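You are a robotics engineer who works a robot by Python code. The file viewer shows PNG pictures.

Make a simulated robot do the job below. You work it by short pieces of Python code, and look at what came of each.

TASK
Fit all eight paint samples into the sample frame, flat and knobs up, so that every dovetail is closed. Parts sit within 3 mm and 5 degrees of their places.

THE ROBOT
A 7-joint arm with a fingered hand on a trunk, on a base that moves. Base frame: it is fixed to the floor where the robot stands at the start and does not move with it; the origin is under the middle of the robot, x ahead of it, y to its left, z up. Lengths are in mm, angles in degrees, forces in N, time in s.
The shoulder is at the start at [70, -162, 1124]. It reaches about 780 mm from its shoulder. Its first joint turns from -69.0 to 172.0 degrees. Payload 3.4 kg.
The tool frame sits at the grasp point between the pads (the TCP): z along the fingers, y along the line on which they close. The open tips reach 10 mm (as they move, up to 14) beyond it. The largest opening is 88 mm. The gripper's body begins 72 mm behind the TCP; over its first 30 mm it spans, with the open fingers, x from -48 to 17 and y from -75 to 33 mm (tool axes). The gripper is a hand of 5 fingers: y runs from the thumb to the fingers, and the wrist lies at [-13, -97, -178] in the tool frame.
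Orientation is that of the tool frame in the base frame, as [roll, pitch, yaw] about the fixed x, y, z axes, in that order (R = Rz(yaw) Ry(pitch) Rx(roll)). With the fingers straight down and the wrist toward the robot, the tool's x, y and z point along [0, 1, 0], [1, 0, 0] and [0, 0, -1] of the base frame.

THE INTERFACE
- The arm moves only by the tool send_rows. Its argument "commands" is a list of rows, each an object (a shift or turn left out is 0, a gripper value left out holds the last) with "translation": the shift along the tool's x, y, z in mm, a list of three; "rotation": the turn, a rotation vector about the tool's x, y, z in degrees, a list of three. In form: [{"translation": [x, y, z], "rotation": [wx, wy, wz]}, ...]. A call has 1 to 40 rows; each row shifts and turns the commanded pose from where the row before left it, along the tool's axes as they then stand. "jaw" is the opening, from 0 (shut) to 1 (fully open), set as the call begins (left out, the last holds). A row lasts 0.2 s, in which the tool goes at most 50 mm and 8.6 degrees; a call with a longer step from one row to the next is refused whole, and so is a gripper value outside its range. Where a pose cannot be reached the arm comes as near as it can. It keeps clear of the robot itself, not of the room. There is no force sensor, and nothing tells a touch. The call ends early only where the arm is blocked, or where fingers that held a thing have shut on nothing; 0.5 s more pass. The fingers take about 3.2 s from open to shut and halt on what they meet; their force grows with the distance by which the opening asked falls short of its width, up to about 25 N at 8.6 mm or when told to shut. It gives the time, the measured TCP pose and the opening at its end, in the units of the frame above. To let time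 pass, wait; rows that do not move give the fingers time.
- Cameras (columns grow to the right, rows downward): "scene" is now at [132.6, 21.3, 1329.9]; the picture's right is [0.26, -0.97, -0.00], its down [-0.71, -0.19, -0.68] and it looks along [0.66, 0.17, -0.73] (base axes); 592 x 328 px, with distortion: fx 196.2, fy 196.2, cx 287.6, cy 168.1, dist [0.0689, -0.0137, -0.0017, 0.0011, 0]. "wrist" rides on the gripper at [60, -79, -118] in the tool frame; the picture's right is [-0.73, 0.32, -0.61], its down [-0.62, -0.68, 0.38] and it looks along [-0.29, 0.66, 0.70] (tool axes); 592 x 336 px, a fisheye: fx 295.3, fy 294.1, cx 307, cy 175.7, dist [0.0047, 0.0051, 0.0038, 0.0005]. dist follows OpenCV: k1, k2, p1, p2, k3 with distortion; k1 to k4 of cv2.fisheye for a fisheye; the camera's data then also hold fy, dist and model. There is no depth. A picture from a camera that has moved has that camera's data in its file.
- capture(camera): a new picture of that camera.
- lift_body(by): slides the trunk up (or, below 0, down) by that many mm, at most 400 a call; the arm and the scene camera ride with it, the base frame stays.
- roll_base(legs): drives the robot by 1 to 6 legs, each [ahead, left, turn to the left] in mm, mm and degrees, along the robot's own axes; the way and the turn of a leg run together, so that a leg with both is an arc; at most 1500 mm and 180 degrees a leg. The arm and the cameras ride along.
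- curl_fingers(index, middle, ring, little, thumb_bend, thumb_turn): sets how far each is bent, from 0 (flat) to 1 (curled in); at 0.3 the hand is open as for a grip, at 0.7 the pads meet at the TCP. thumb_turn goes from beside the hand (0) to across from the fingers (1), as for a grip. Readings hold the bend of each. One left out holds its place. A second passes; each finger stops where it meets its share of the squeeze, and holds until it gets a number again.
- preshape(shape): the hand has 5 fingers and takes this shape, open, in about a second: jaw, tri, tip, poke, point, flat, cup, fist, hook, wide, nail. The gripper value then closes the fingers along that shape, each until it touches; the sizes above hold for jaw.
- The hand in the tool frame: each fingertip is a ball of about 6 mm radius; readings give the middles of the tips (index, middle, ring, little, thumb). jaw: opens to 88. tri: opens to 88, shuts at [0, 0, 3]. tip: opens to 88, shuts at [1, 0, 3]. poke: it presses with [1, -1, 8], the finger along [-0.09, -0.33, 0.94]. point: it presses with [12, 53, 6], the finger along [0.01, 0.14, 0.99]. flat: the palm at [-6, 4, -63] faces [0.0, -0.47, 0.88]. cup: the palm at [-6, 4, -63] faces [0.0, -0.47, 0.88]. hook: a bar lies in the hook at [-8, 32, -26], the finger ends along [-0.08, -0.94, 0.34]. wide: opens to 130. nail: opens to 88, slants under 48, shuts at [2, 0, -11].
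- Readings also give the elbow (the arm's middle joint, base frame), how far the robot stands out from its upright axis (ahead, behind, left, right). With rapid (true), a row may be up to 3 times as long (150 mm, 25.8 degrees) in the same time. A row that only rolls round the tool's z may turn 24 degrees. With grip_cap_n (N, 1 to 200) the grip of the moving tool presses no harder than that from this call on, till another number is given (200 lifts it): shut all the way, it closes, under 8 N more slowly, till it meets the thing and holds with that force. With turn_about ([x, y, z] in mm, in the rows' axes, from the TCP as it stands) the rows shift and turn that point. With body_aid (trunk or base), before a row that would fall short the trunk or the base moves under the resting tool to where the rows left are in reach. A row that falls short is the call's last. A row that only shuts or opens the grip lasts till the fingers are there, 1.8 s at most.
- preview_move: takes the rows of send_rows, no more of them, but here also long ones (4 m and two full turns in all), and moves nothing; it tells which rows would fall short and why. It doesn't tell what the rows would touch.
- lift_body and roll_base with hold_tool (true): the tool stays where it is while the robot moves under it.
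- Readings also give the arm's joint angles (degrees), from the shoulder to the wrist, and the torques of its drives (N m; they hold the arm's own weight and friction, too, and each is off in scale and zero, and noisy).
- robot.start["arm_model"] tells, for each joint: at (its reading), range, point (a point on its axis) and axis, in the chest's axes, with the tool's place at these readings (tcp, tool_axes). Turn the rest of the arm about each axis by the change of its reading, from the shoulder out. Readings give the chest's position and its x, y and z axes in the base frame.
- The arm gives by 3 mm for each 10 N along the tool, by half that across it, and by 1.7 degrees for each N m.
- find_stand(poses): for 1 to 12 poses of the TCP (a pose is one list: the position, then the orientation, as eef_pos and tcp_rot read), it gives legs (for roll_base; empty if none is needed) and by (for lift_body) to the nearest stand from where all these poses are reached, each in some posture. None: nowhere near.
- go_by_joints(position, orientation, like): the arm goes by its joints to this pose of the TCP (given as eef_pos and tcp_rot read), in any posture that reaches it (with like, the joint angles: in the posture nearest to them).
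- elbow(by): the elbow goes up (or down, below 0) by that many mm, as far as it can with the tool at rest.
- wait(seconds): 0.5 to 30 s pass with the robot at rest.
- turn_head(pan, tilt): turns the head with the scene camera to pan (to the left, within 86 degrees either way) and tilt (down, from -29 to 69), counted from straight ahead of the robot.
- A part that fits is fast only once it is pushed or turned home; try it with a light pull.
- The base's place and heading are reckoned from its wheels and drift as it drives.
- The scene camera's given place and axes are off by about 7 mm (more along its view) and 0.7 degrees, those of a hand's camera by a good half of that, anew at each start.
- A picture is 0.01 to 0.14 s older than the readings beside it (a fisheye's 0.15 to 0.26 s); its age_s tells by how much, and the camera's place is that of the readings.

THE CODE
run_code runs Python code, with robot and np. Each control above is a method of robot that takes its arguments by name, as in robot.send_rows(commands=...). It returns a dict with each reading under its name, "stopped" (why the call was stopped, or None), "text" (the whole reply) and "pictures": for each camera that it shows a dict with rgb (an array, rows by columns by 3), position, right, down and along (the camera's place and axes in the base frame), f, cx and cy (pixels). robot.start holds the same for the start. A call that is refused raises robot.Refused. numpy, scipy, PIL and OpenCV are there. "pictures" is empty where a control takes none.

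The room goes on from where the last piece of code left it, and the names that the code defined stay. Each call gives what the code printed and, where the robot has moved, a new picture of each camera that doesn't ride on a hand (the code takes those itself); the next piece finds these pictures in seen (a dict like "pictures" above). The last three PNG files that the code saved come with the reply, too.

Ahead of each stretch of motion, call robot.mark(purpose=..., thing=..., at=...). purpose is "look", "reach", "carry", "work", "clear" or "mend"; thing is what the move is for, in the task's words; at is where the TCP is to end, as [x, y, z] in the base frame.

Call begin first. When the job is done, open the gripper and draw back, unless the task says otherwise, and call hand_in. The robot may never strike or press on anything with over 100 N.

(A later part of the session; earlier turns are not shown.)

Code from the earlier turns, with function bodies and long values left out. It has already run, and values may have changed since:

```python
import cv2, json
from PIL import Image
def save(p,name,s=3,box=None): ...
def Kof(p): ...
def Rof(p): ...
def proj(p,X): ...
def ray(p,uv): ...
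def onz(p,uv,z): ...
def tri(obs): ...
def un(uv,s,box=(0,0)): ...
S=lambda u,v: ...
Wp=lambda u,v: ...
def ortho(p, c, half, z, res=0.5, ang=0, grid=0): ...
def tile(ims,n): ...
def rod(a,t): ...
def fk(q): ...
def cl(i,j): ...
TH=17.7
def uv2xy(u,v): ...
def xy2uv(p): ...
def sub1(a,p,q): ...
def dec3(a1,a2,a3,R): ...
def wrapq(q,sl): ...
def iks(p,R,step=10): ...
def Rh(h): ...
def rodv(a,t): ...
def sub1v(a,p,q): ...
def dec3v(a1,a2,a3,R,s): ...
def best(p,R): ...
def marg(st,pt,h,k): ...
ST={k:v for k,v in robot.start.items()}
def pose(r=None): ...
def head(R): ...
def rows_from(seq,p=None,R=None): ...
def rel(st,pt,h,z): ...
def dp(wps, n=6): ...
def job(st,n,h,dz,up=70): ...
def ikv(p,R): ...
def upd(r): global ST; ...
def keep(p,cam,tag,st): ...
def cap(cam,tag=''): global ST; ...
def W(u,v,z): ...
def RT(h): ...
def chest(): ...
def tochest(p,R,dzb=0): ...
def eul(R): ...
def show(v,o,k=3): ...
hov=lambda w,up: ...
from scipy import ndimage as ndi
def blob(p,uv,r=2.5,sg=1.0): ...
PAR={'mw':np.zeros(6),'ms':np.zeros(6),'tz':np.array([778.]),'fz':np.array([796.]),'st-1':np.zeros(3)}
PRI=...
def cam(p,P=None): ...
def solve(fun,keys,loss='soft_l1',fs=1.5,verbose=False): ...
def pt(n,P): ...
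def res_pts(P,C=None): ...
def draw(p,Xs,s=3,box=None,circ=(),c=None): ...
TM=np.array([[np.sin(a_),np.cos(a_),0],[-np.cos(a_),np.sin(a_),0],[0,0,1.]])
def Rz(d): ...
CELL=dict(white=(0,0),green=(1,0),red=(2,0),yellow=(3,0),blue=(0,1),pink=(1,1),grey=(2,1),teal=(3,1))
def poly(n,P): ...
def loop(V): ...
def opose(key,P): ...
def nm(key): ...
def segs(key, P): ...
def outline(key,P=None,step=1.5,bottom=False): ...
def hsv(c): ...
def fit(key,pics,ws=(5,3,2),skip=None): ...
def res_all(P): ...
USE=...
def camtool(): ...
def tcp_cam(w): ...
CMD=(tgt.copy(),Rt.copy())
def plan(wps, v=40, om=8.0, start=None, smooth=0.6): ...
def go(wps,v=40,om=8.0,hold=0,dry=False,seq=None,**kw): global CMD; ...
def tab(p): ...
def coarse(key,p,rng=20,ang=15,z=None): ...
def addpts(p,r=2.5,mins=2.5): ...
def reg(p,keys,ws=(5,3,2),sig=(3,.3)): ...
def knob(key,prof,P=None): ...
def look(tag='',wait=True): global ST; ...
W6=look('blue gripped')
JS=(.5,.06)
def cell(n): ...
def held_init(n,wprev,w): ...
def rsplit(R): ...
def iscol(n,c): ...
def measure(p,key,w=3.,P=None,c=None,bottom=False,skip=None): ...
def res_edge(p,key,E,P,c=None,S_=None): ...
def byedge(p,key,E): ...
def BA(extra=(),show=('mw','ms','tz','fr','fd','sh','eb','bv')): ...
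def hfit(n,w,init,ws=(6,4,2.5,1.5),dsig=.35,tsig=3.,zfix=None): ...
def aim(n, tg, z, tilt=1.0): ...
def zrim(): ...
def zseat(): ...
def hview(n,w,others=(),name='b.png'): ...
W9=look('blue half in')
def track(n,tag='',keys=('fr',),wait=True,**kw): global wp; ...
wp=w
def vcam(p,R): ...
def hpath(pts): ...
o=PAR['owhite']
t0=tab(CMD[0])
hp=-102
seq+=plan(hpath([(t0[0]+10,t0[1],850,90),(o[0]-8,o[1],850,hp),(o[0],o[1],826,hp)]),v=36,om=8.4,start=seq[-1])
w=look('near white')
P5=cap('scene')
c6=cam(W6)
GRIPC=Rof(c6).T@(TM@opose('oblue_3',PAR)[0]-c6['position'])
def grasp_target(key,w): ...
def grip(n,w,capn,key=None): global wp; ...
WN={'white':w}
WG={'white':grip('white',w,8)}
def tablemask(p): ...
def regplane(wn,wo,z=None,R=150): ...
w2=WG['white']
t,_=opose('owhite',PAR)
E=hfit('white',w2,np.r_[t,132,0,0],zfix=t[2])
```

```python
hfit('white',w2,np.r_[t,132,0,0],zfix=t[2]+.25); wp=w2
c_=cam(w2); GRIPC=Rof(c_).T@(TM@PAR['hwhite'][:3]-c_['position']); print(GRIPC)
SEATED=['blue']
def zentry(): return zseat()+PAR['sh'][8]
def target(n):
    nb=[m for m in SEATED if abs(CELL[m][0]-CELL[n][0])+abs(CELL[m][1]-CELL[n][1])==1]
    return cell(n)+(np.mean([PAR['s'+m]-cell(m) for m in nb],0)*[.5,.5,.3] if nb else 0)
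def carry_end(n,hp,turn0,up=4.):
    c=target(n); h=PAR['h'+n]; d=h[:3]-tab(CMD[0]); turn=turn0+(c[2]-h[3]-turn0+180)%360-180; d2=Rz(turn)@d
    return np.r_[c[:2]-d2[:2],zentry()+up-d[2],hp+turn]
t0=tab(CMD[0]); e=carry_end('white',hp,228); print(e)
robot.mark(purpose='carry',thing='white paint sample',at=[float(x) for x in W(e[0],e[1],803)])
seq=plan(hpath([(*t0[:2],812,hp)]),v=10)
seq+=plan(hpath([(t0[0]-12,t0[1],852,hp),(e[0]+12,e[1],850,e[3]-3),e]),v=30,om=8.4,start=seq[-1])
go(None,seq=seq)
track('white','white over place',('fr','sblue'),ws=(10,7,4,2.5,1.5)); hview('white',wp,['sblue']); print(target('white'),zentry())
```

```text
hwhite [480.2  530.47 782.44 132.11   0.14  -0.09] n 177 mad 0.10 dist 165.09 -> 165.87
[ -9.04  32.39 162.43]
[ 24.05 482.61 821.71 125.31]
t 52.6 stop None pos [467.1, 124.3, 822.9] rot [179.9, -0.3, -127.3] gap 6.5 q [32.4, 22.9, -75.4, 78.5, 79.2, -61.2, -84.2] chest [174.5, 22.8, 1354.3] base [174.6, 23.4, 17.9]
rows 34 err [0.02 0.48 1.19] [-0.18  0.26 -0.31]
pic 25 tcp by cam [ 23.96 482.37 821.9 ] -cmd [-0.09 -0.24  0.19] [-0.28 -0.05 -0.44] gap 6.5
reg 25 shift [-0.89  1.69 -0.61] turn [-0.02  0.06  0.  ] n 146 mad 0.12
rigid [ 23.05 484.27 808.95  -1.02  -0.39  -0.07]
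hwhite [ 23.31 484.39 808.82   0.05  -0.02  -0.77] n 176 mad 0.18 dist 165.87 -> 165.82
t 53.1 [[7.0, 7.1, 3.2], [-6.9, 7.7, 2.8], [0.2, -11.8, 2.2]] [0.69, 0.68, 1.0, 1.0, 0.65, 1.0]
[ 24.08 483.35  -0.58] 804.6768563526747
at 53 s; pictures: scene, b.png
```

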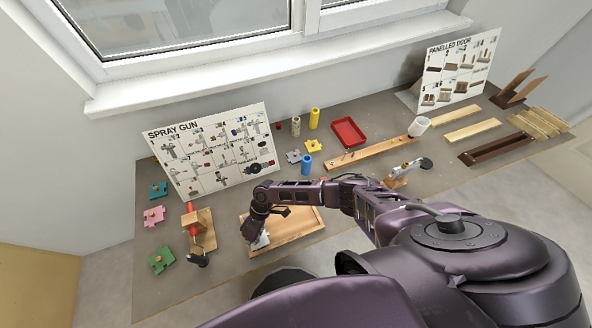

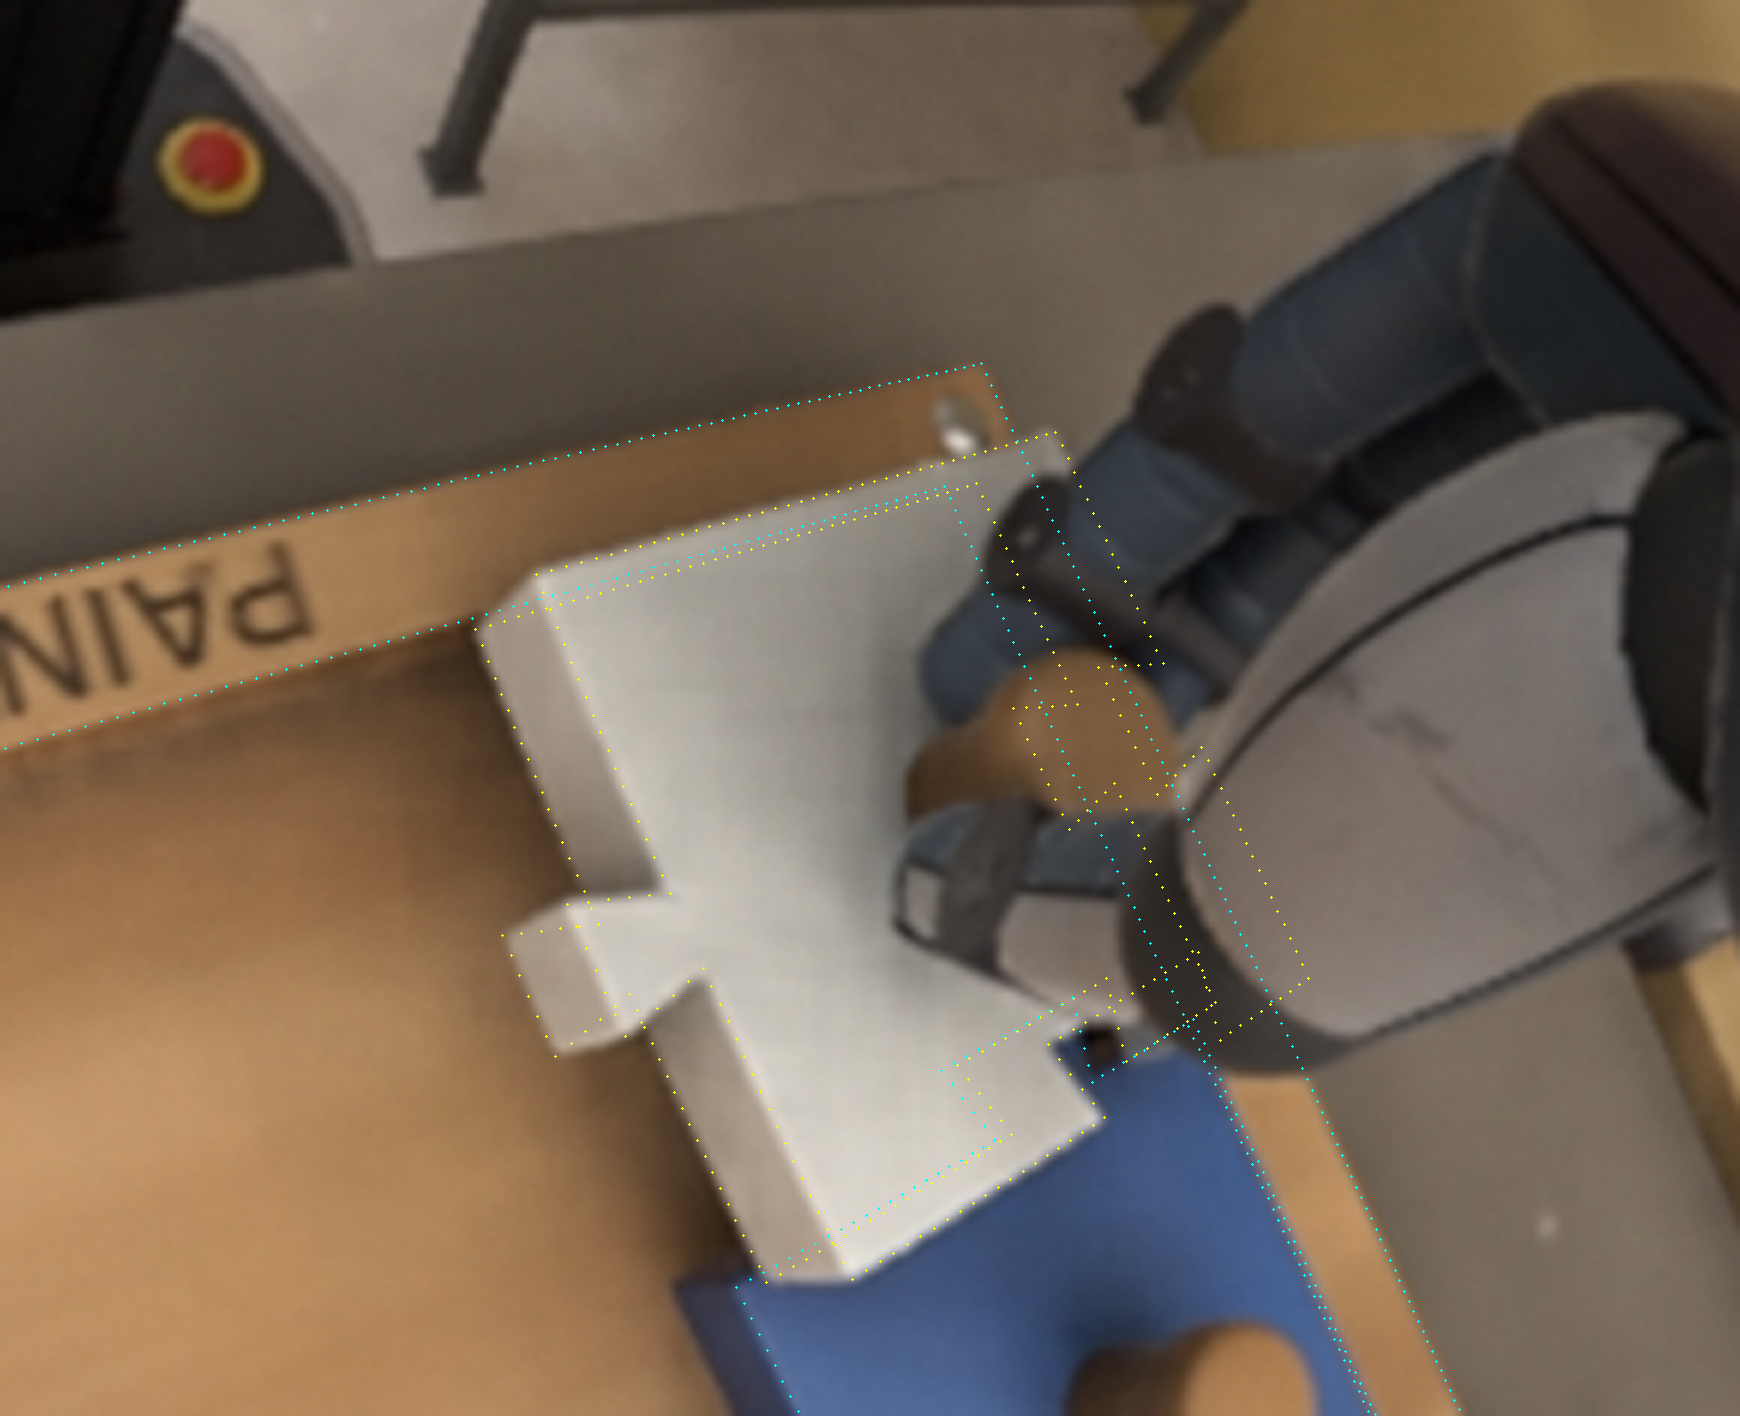

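```python
def off(n):
    t,R=opose('h'+n,PAR); b=t+R@[0,0,-PAR['sh'][8]]; g=target(n); e=np.r_[b[:2]-g[:2],(PAR['h'+n][3]-g[2]+180)%360-180]
    print('OFF bottom',e,'above entry %.2f'%(t[2]-zentry()),'above seat %.2f'%(t[2]-zseat()),'tilt',PAR['h'+n][4:]); return e
off('white')
go([aim('white',target('white'),zentry()+1.5,.5)],v=2,om=1)
track('white','white aligned',('fr','sblue')); hview('white',wp,['sblue']); off('white');
```

```text
OFF bottom [-0.57  1.04  0.63] above entry 4.14 above seat 18.75 tilt [-0.02 -0.77]
t 53.9 stop None pos [467.4, 122.5, 817.7] rot [179.6, 0.2, -127.9] gap 6.5 q [31.7, 23.2, -75.1, 78.2, 79.3, -60.2, -84.9] chest [174.4, 22.4, 1354.2] base [174.6, 23.4, 17.9]
rows 2 err [ 1.07 -0.2  -1.36] [ 0.03  0.09 -0.28]
pic 26 tcp by cam [ 24.34 483.   817.71] -cmd [-0.55  1.44 -1.35] [-0.1   0.14 -0.29] gap 6.5
reg 26 shift [-0.58 -0.11 -0.54] turn [-0.05  0.02 -0.07] n 145 mad 0.09
rigid [ 23.94 483.33 804.63  -0.52   0.13  -0.24]
hwhite [ 23.96 483.32 804.68  -0.47   0.07  -0.06] n 179 mad 0.15 dist 165.82 -> 165.77
t 54.4 [[7.0, 7.1, 3.2], [-6.9, 7.7, 2.8], [0.2, -11.8, 2.2]] [0.69, 0.68, 1.0, 1.0, 0.65, 1.0]
OFF bottom [-0.1  -0.01  0.11] above entry 0.00 above seat 14.61 tilt [ 0.07 -0.06]
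at 54 s; pictures: scene, b.png
```

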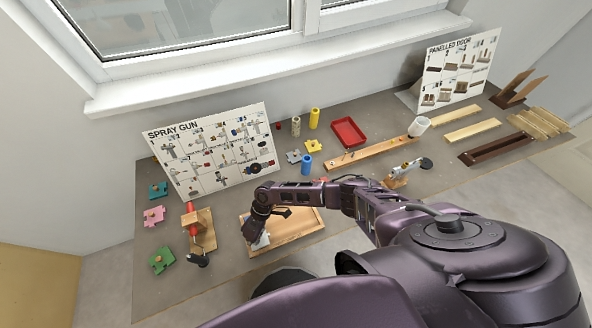

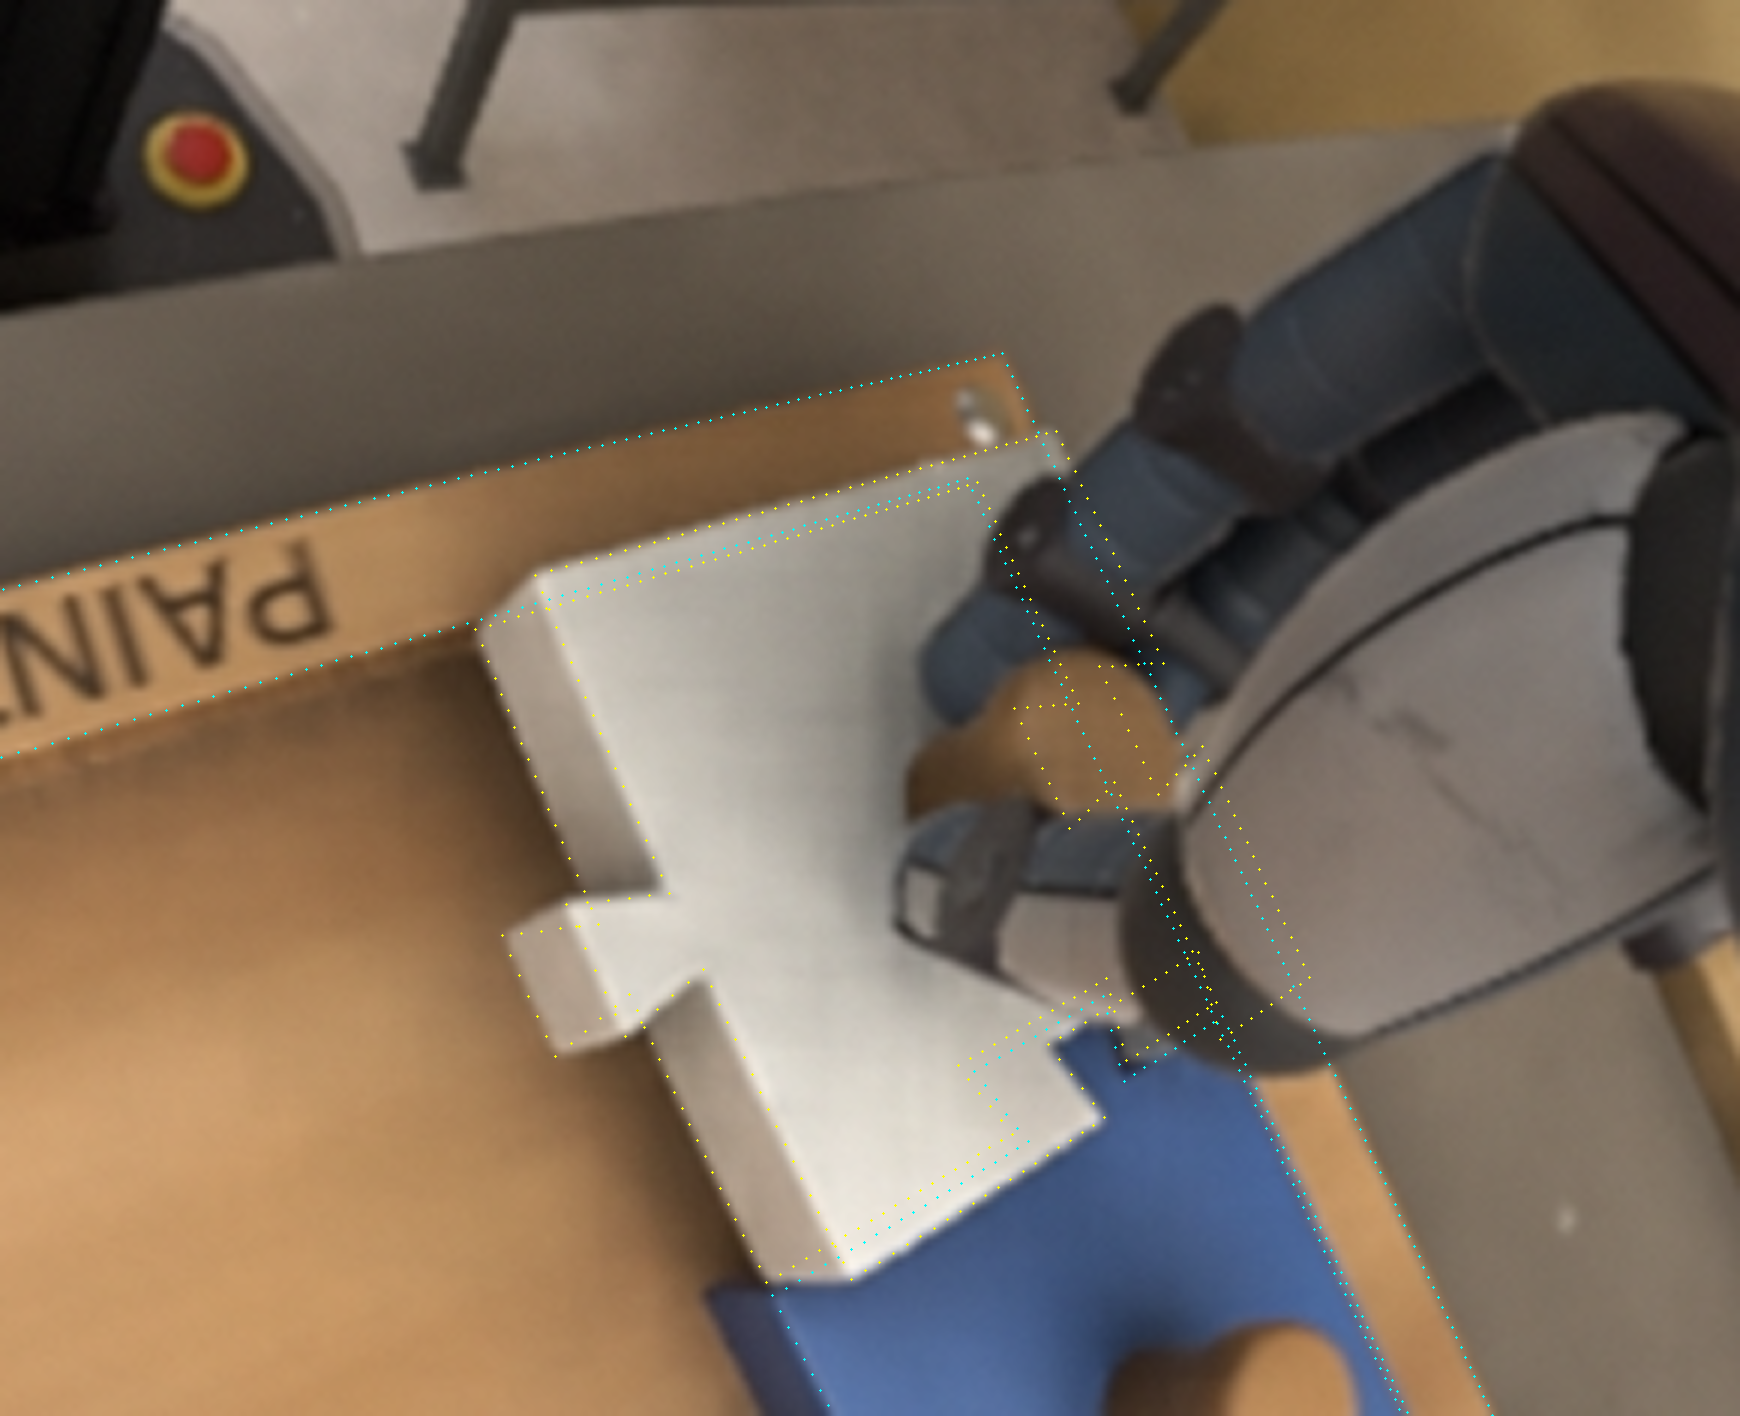

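```python
def keysfor(n): return ['fr']+['s'+m for m in SEATED]
def insert(n):
    ks=keysfor(n)
    go([aim(n,target(n),zentry()-6.5,0)],v=2.5,om=1)
    track(n,n+' entering',ks); off(n); h=PAR['h'+n]
    if np.abs(h[4:]).max()>2.2 or h[2]>zentry()-5: print('NOT IN'); hview(n,wp,ks[1:]); return False
    go([aim(n,target(n),zseat()+.1,0)],v=3,om=1)
    track(n,n+' down',ks); off(n); hview(n,wp,ks[1:]); return True
insert('white')
```

```text
t 55.6 stop None pos [467.5, 124.4, 812.2] rot [179.6, 0.2, -127.9] gap 6.5 q [31.4, 22.4, -75.0, 76.2, 79.6, -59.8, -86.2] chest [174.4, 22.6, 1354.3] base [174.6, 23.4, 17.9]
rows 4 err [ 1.11  1.8  -0.36] [ 0.03  0.09 -0.16]
pic 27 tcp by cam [ 23.63 483.42 811.96] -cmd [-1.37  1.84 -0.6 ] [-0.18  0.11 -0.2 ] gap 6.5
reg 27 shift [-0.79 -0.24 -1.44] turn [ 0.    0.05 -0.05] n 161 mad 0.10
rigid [ 22.97 483.67 798.09  -0.47   0.03  -0.06]
hwhite [ 22.98 483.59 798.15  -0.14  -0.49   0.01] n 177 mad 0.15 dist 165.77 -> 165.72
t 56.1 [[7.0, 7.1, 3.2], [-6.9, 7.7, 2.8], [0.2, -11.8, 2.2]] [0.69, 0.68, 1.0, 1.0, 0.65, 1.0]
OFF bottom [-1.1   0.12  0.45] above entry -6.53 above seat 8.08 tilt [-0.49  0.01]
t 57.4 stop None pos [468.5, 122.1, 804.5] rot [179.4, 0.3, -128.3] gap 6.6 q [30.8, 22.0, -74.8, 74.5, 79.9, -59.1, -87.5] chest [174.4, 22.6, 1354.2] base [174.6, 23.4, 17.9]
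rows 4 err [ 2.02  0.6  -0.08] [ 0.23  0.18 -0.12]
pic 28 tcp by cam [ 23.97 482.06 804.24] -cmd [-2.11  0.72 -0.34] [-0.13  0.04 -0.37] gap 6.6
reg 28 shift [ 0.32  1.12 -1.04] turn [-0.02  0.1   0.12] n 174 mad 0.08
rigid [ 24.35 483.25 790.89  -0.59  -0.46  -0.02]
hwhite [ 24.27 483.23 790.94  -0.34   0.06   0.34] n 176 mad 0.12 dist 165.72 -> 165.72
t 57.9 [[7.0, 7.1, 3.2], [-6.9, 7.7, 2.8], [0.2, -11.8, 2.2]] [0.69, 0.68, 1.0, 1.0, 0.65, 1.0]
OFF bottom [ 0.11 -0.11  0.25] above entry -13.74 above seat 0.87 tilt [0.06 0.34]
at 58 s; pictures: scene, b.png
```

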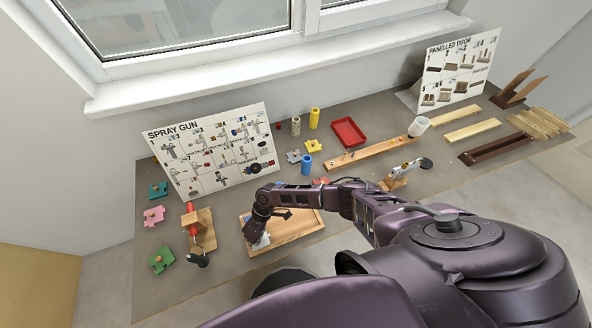

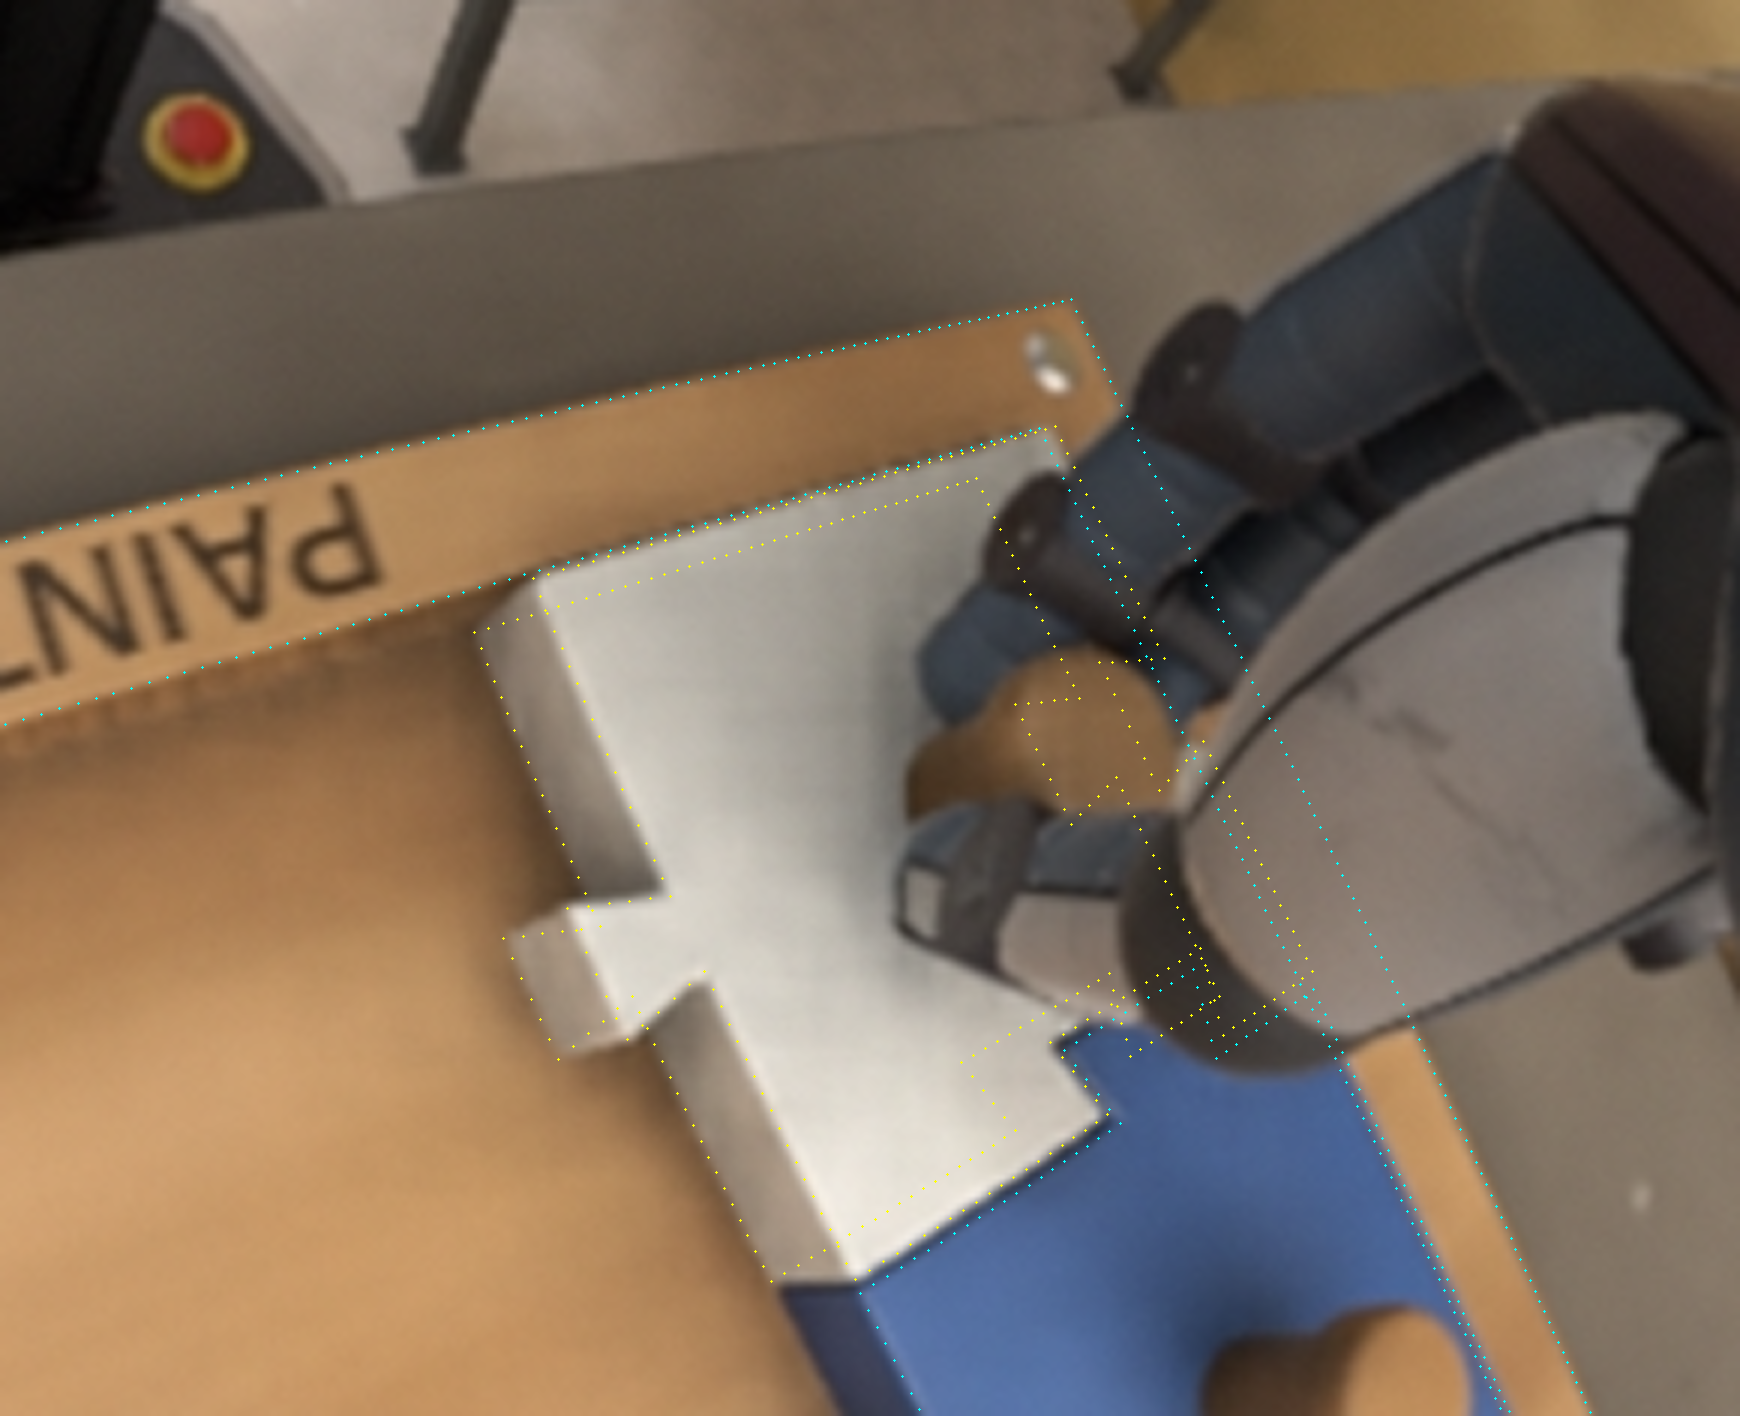

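```python
def release(n,jaw=0.38):
    global wp
    dz=PAR['h'+n][2]-zseat()
    if dz>.5: go([(CMD[0]-[0,0,dz],CMD[1])],v=3)
    robot.mark(purpose='clear',thing=n+' paint sample',at=[float(x) for x in CMD[0]+[0,0,40]])
    upd(robot.send_rows(commands=[{}],jaw=jaw))
    w=look(n+' released'); reg(w,keysfor(n),(3,1.5),(.8,.08)); h=PAR['h'+n]; PAR['s'+n]=np.r_[h[:2],h[3]]; fit('s'+n,[w],(4,2))
    hfit(n,w,np.r_[PAR['s'+n][:2],zseat(),PAR['s'+n][2],0,0],(2.5,1.5),dsig=3); print('seat',zseat(),'off cell',PAR['s'+n]-cell(n)); wp=w
    hview(n,w,keysfor(n)[1:]); SEATED.append(n); return w
WRl={'white':release('white')}
o=PAR['ored']; t0=tab(CMD[0]); c=cell('red'); print(o,c)
ims=[draw(W9,[(outline(k,step=2),col) for k,col in(('fr',(0,255,255)),('sblue',(255,0,0)),('swhite',(255,255,255)))],1.5,c=vcam(W(c[0],c[1],820),RT(h))) for h in(37,70,100,127)]
Image.fromarray(tile(ims,2)).save('a.png')
for hp in(-58,20):
    ws=hpath([(*t0[:2],850,124),(o[0],o[1],850,hp),(o[0],o[1],795,hp),(o[0],o[1],850,hp),(c[0],c[1],850,hp+96),(c[0],c[1],803,hp+96)])
    print(hp); go(None,seq=ws,dry=True)
```

```text
t 58.4 stop None pos [466.9, 122.6, 804.0] rot [179.4, 0.3, -128.3] gap 6.6 q [30.8, 21.8, -74.8, 74.2, 79.8, -59.0, -87.7] chest [174.4, 22.5, 1354.3] base [174.6, 23.4, 17.9]
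rows 1 err [0.42 1.1  0.29] [ 0.23  0.18 -0.12]
t 59.9 stop None pos [466.7, 122.7, 803.9] rot [179.4, 0.3, -128.3] gap 33.4 q [30.8, 21.8, -74.9, 74.2, 79.8, -59.0, -87.7] chest [174.4, 22.6, 1354.2] base [174.6, 23.4, 17.9]
pic 29 tcp by cam [ 25.85 481.52 802.13] -cmd [-0.23  0.18 -1.58] [-0.18  0.04 -0.27] gap 33.4
reg 29 shift [-1.78  1.25  0.18] turn [0.02 0.1  0.04] n 161 mad 0.10
swhite [ 24.3  483.06  -0.57] sd [0.06 0.03 0.07] n 110 mad px 0.05
hwhite [ 24.05 483.11 790.49  -0.71   0.3    1.33] n 160 mad 0.09 dist 165.57 -> 165.39
seat 790.0682896135095 off cell [ 0.36 -0.08 -0.1 ]
[341.46 599.06 -96.08] [155.86 482.05  -0.48]
-58
7 every row is in reach
fingertips at the last pose, as now bent (base frame): [[514.0, 22.0, 800.0], [526.0, 14.0, 800.0], [521.0, -18.0, 850.0], [528.0, -24.0, 855.0], [494.0, -20.0, 800.0]]
20
6 every row is in reach
fingertips at the last pose, as now bent (base frame): [[486.0, 11.0, 800.0], [496.0, 20.0, 800.0], [527.0, 9.0, 850.0], [534.0, 14.0, 855.0], [523.0, -18.0, 800.0]]
at 60 s; pictures: scene, b.png, a.png
```

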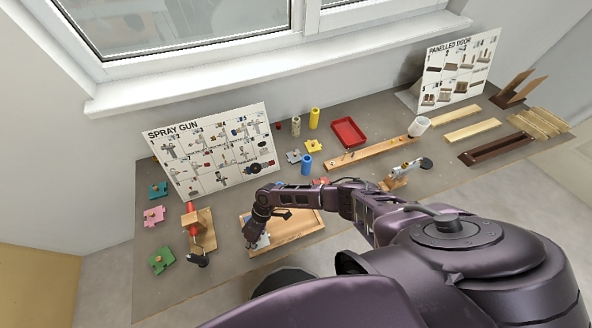

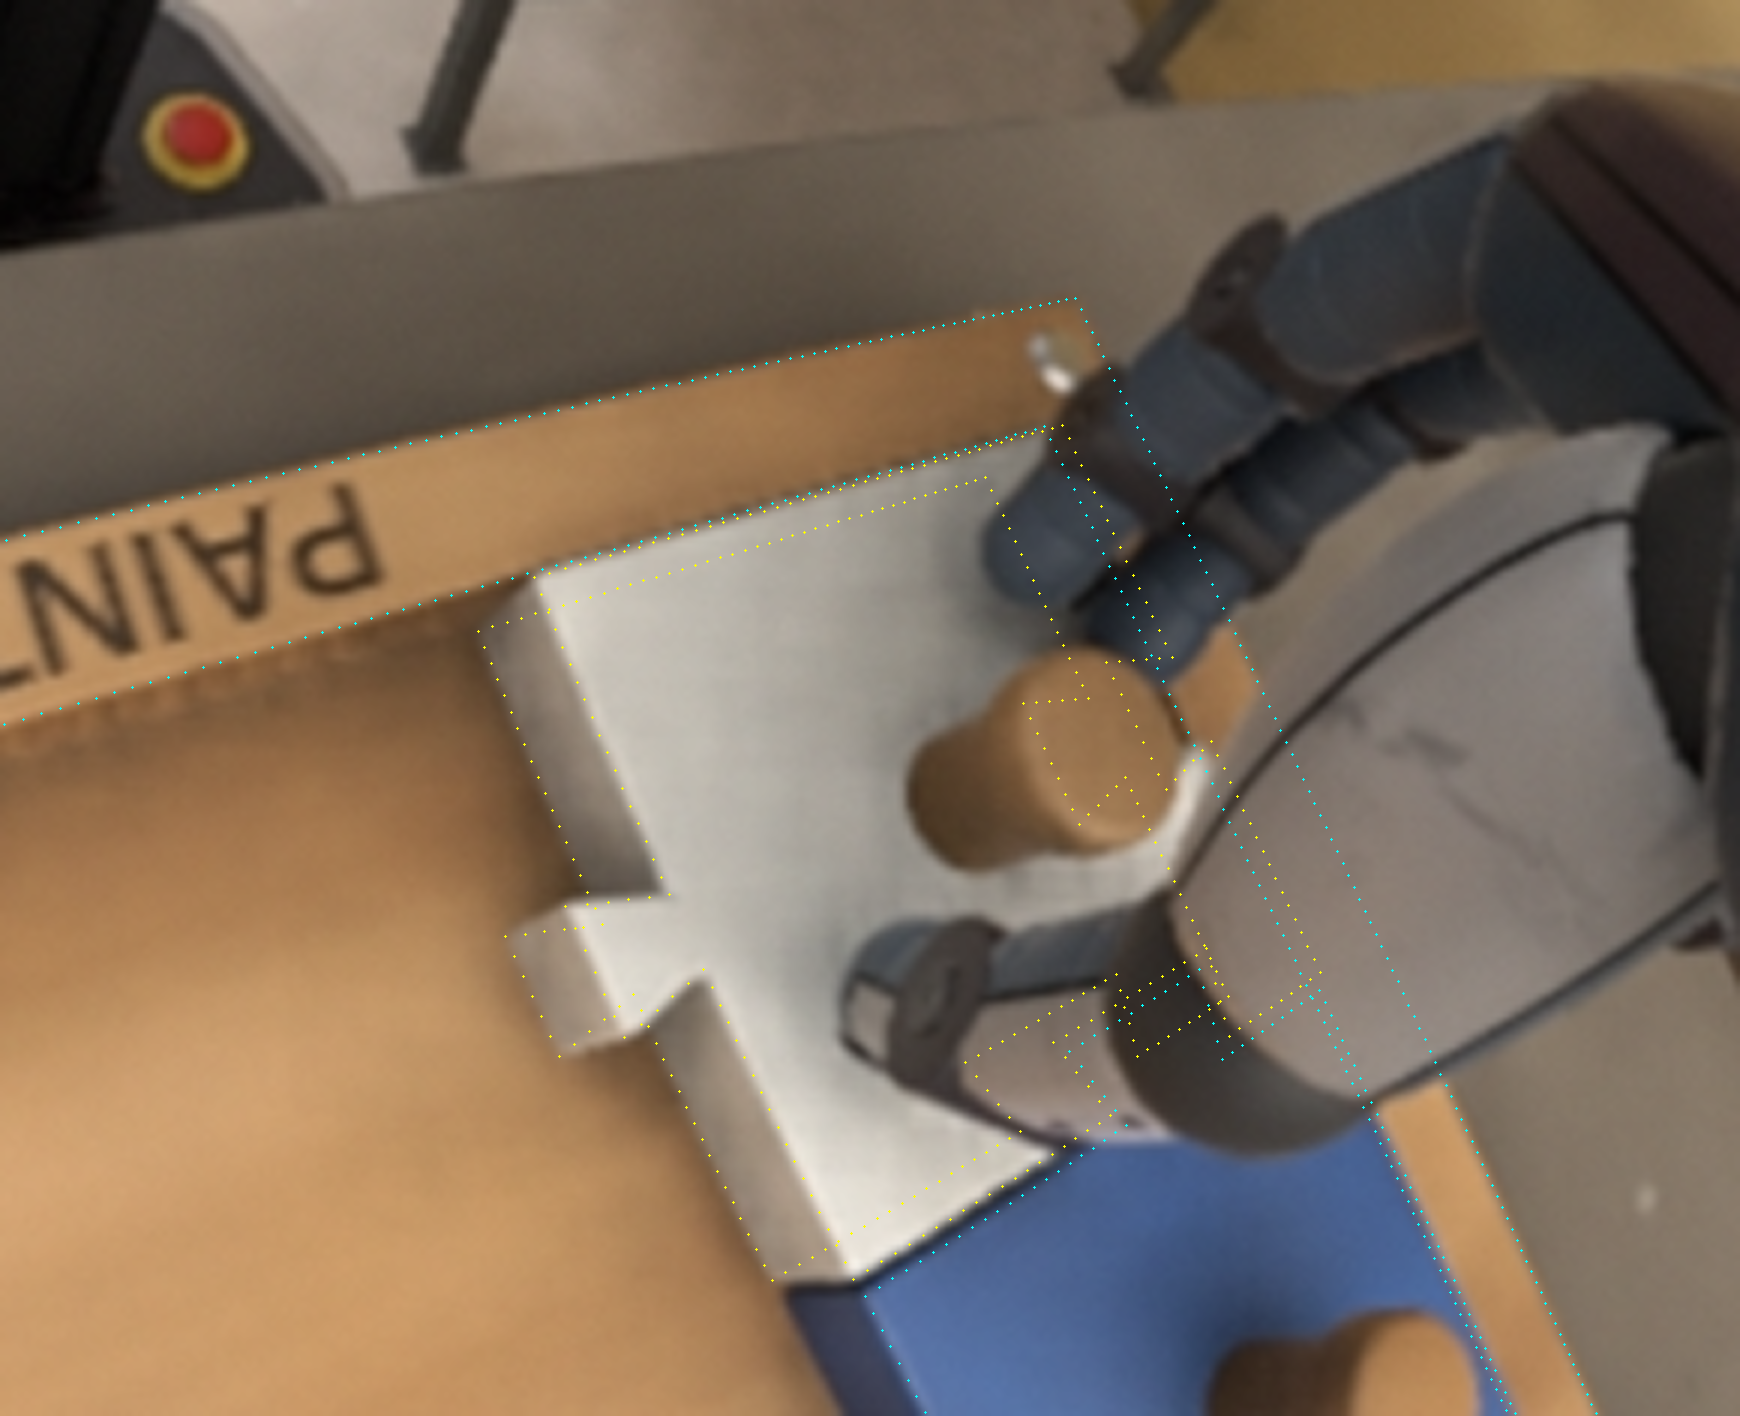

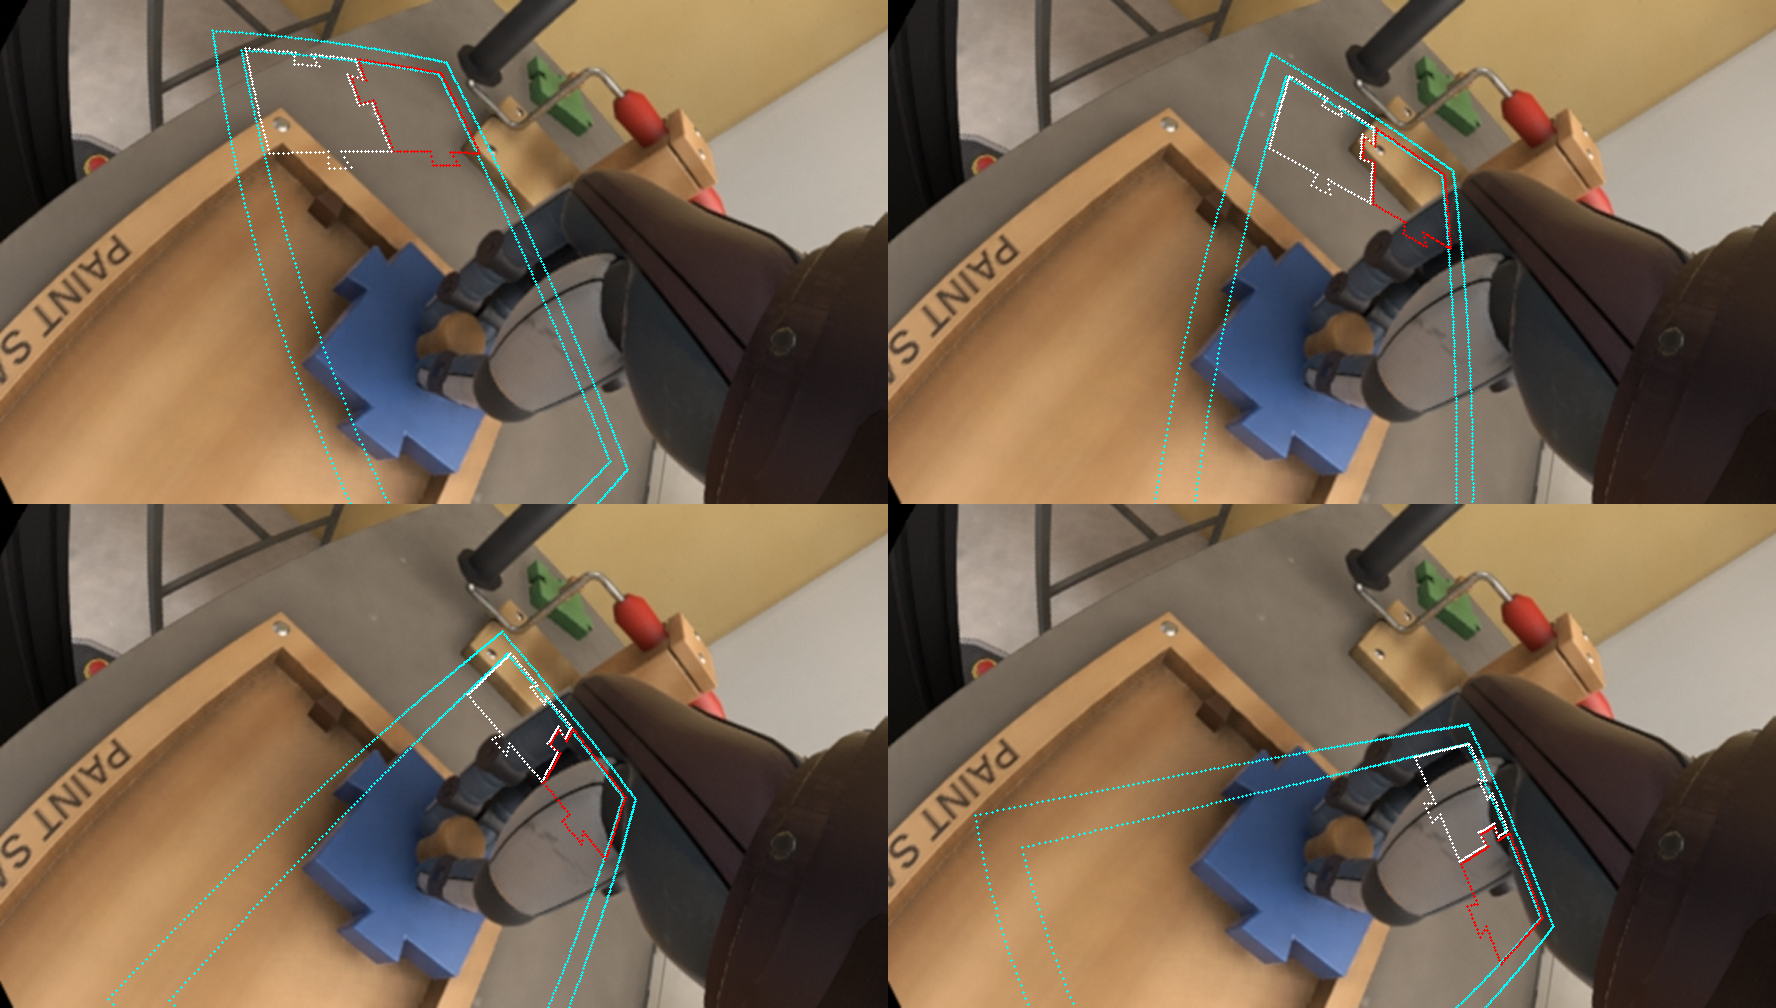

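```python
def curh(): return (head(CMD[1])-TH+180)%360-180
def approach(n,hp,via=(),zt=848,keys=None):
    o=PAR['o'+n]; t0=tab(CMD[0]); h0=curh()
    robot.mark(purpose='reach',thing=n+' paint sample',at=[float(x) for x in W(o[0],o[1],795)])
    seq=plan(hpath([(*t0[:2],830,h0)]),v=16) if t0[2]<825 else []
    pts=([(*t0[:2],zt,h0)] if seq else [])+list(via)+[(o[0],o[1],zt,hp),(o[0],o[1],824,hp)]
    seq+=plan(hpath(pts),v=36,om=8.4,start=seq[-1] if seq else None)
    go(None,seq=seq,jaw=0.42); return near(n,keys)
def near(n,keys=None):
    w=look('near '+n); o=PAR['o'+n].copy()
    if keys: reg(w,keys,(4,2.5,1.5),(.8,.08))
    coarse('o'+n,w,25,8); fit('o'+n,[w],(6,4,2)); print('moved',PAR['o'+n]-o); WN[n]=w
    Image.fromarray(draw(w,[(outline(k,step=3),(255,0,255)) for k in['o'+n]+list(keys or [])],3)).save('a.png'); return w
for k in('fr','sblue','swhite'): USE.setdefault(k,[]).append(WRl['white']['id'])
w=approach('red',30,keys=['fr'])
```

```text
t 64.2 stop None pos [672.5, -143.6, 824.7] rot [179.8, -0.2, 137.4] gap 36.2 q [14.9, 53.2, -49.1, 73.1, 85.1, -21.4, -37.7] chest [174.4, 22.2, 1352.9] base [174.6, 23.4, 17.9]
rows 17 err [-2.02 -0.43  0.7 ] [ 0.28  0.01 -0.3 ]
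pic 30 tcp by cam [341.45 597.55 823.46] -cmd [-0.01 -1.51 -0.54] [ 0.23  0.18 -0.24] gap 36.2
reg 30 shift [-0.27 -0.89  1.34] turn [-0.08  0.   -0.02] n 158 mad 0.07
coarse ored [-0.5 -6.   0. ]
ored [341.14 592.48 -96.27] sd [0.03 0.11 0.11] n 102 mad px 0.15
moved [-0.32 -6.58 -0.19]
at 65 s; pictures: scene, a.png
```

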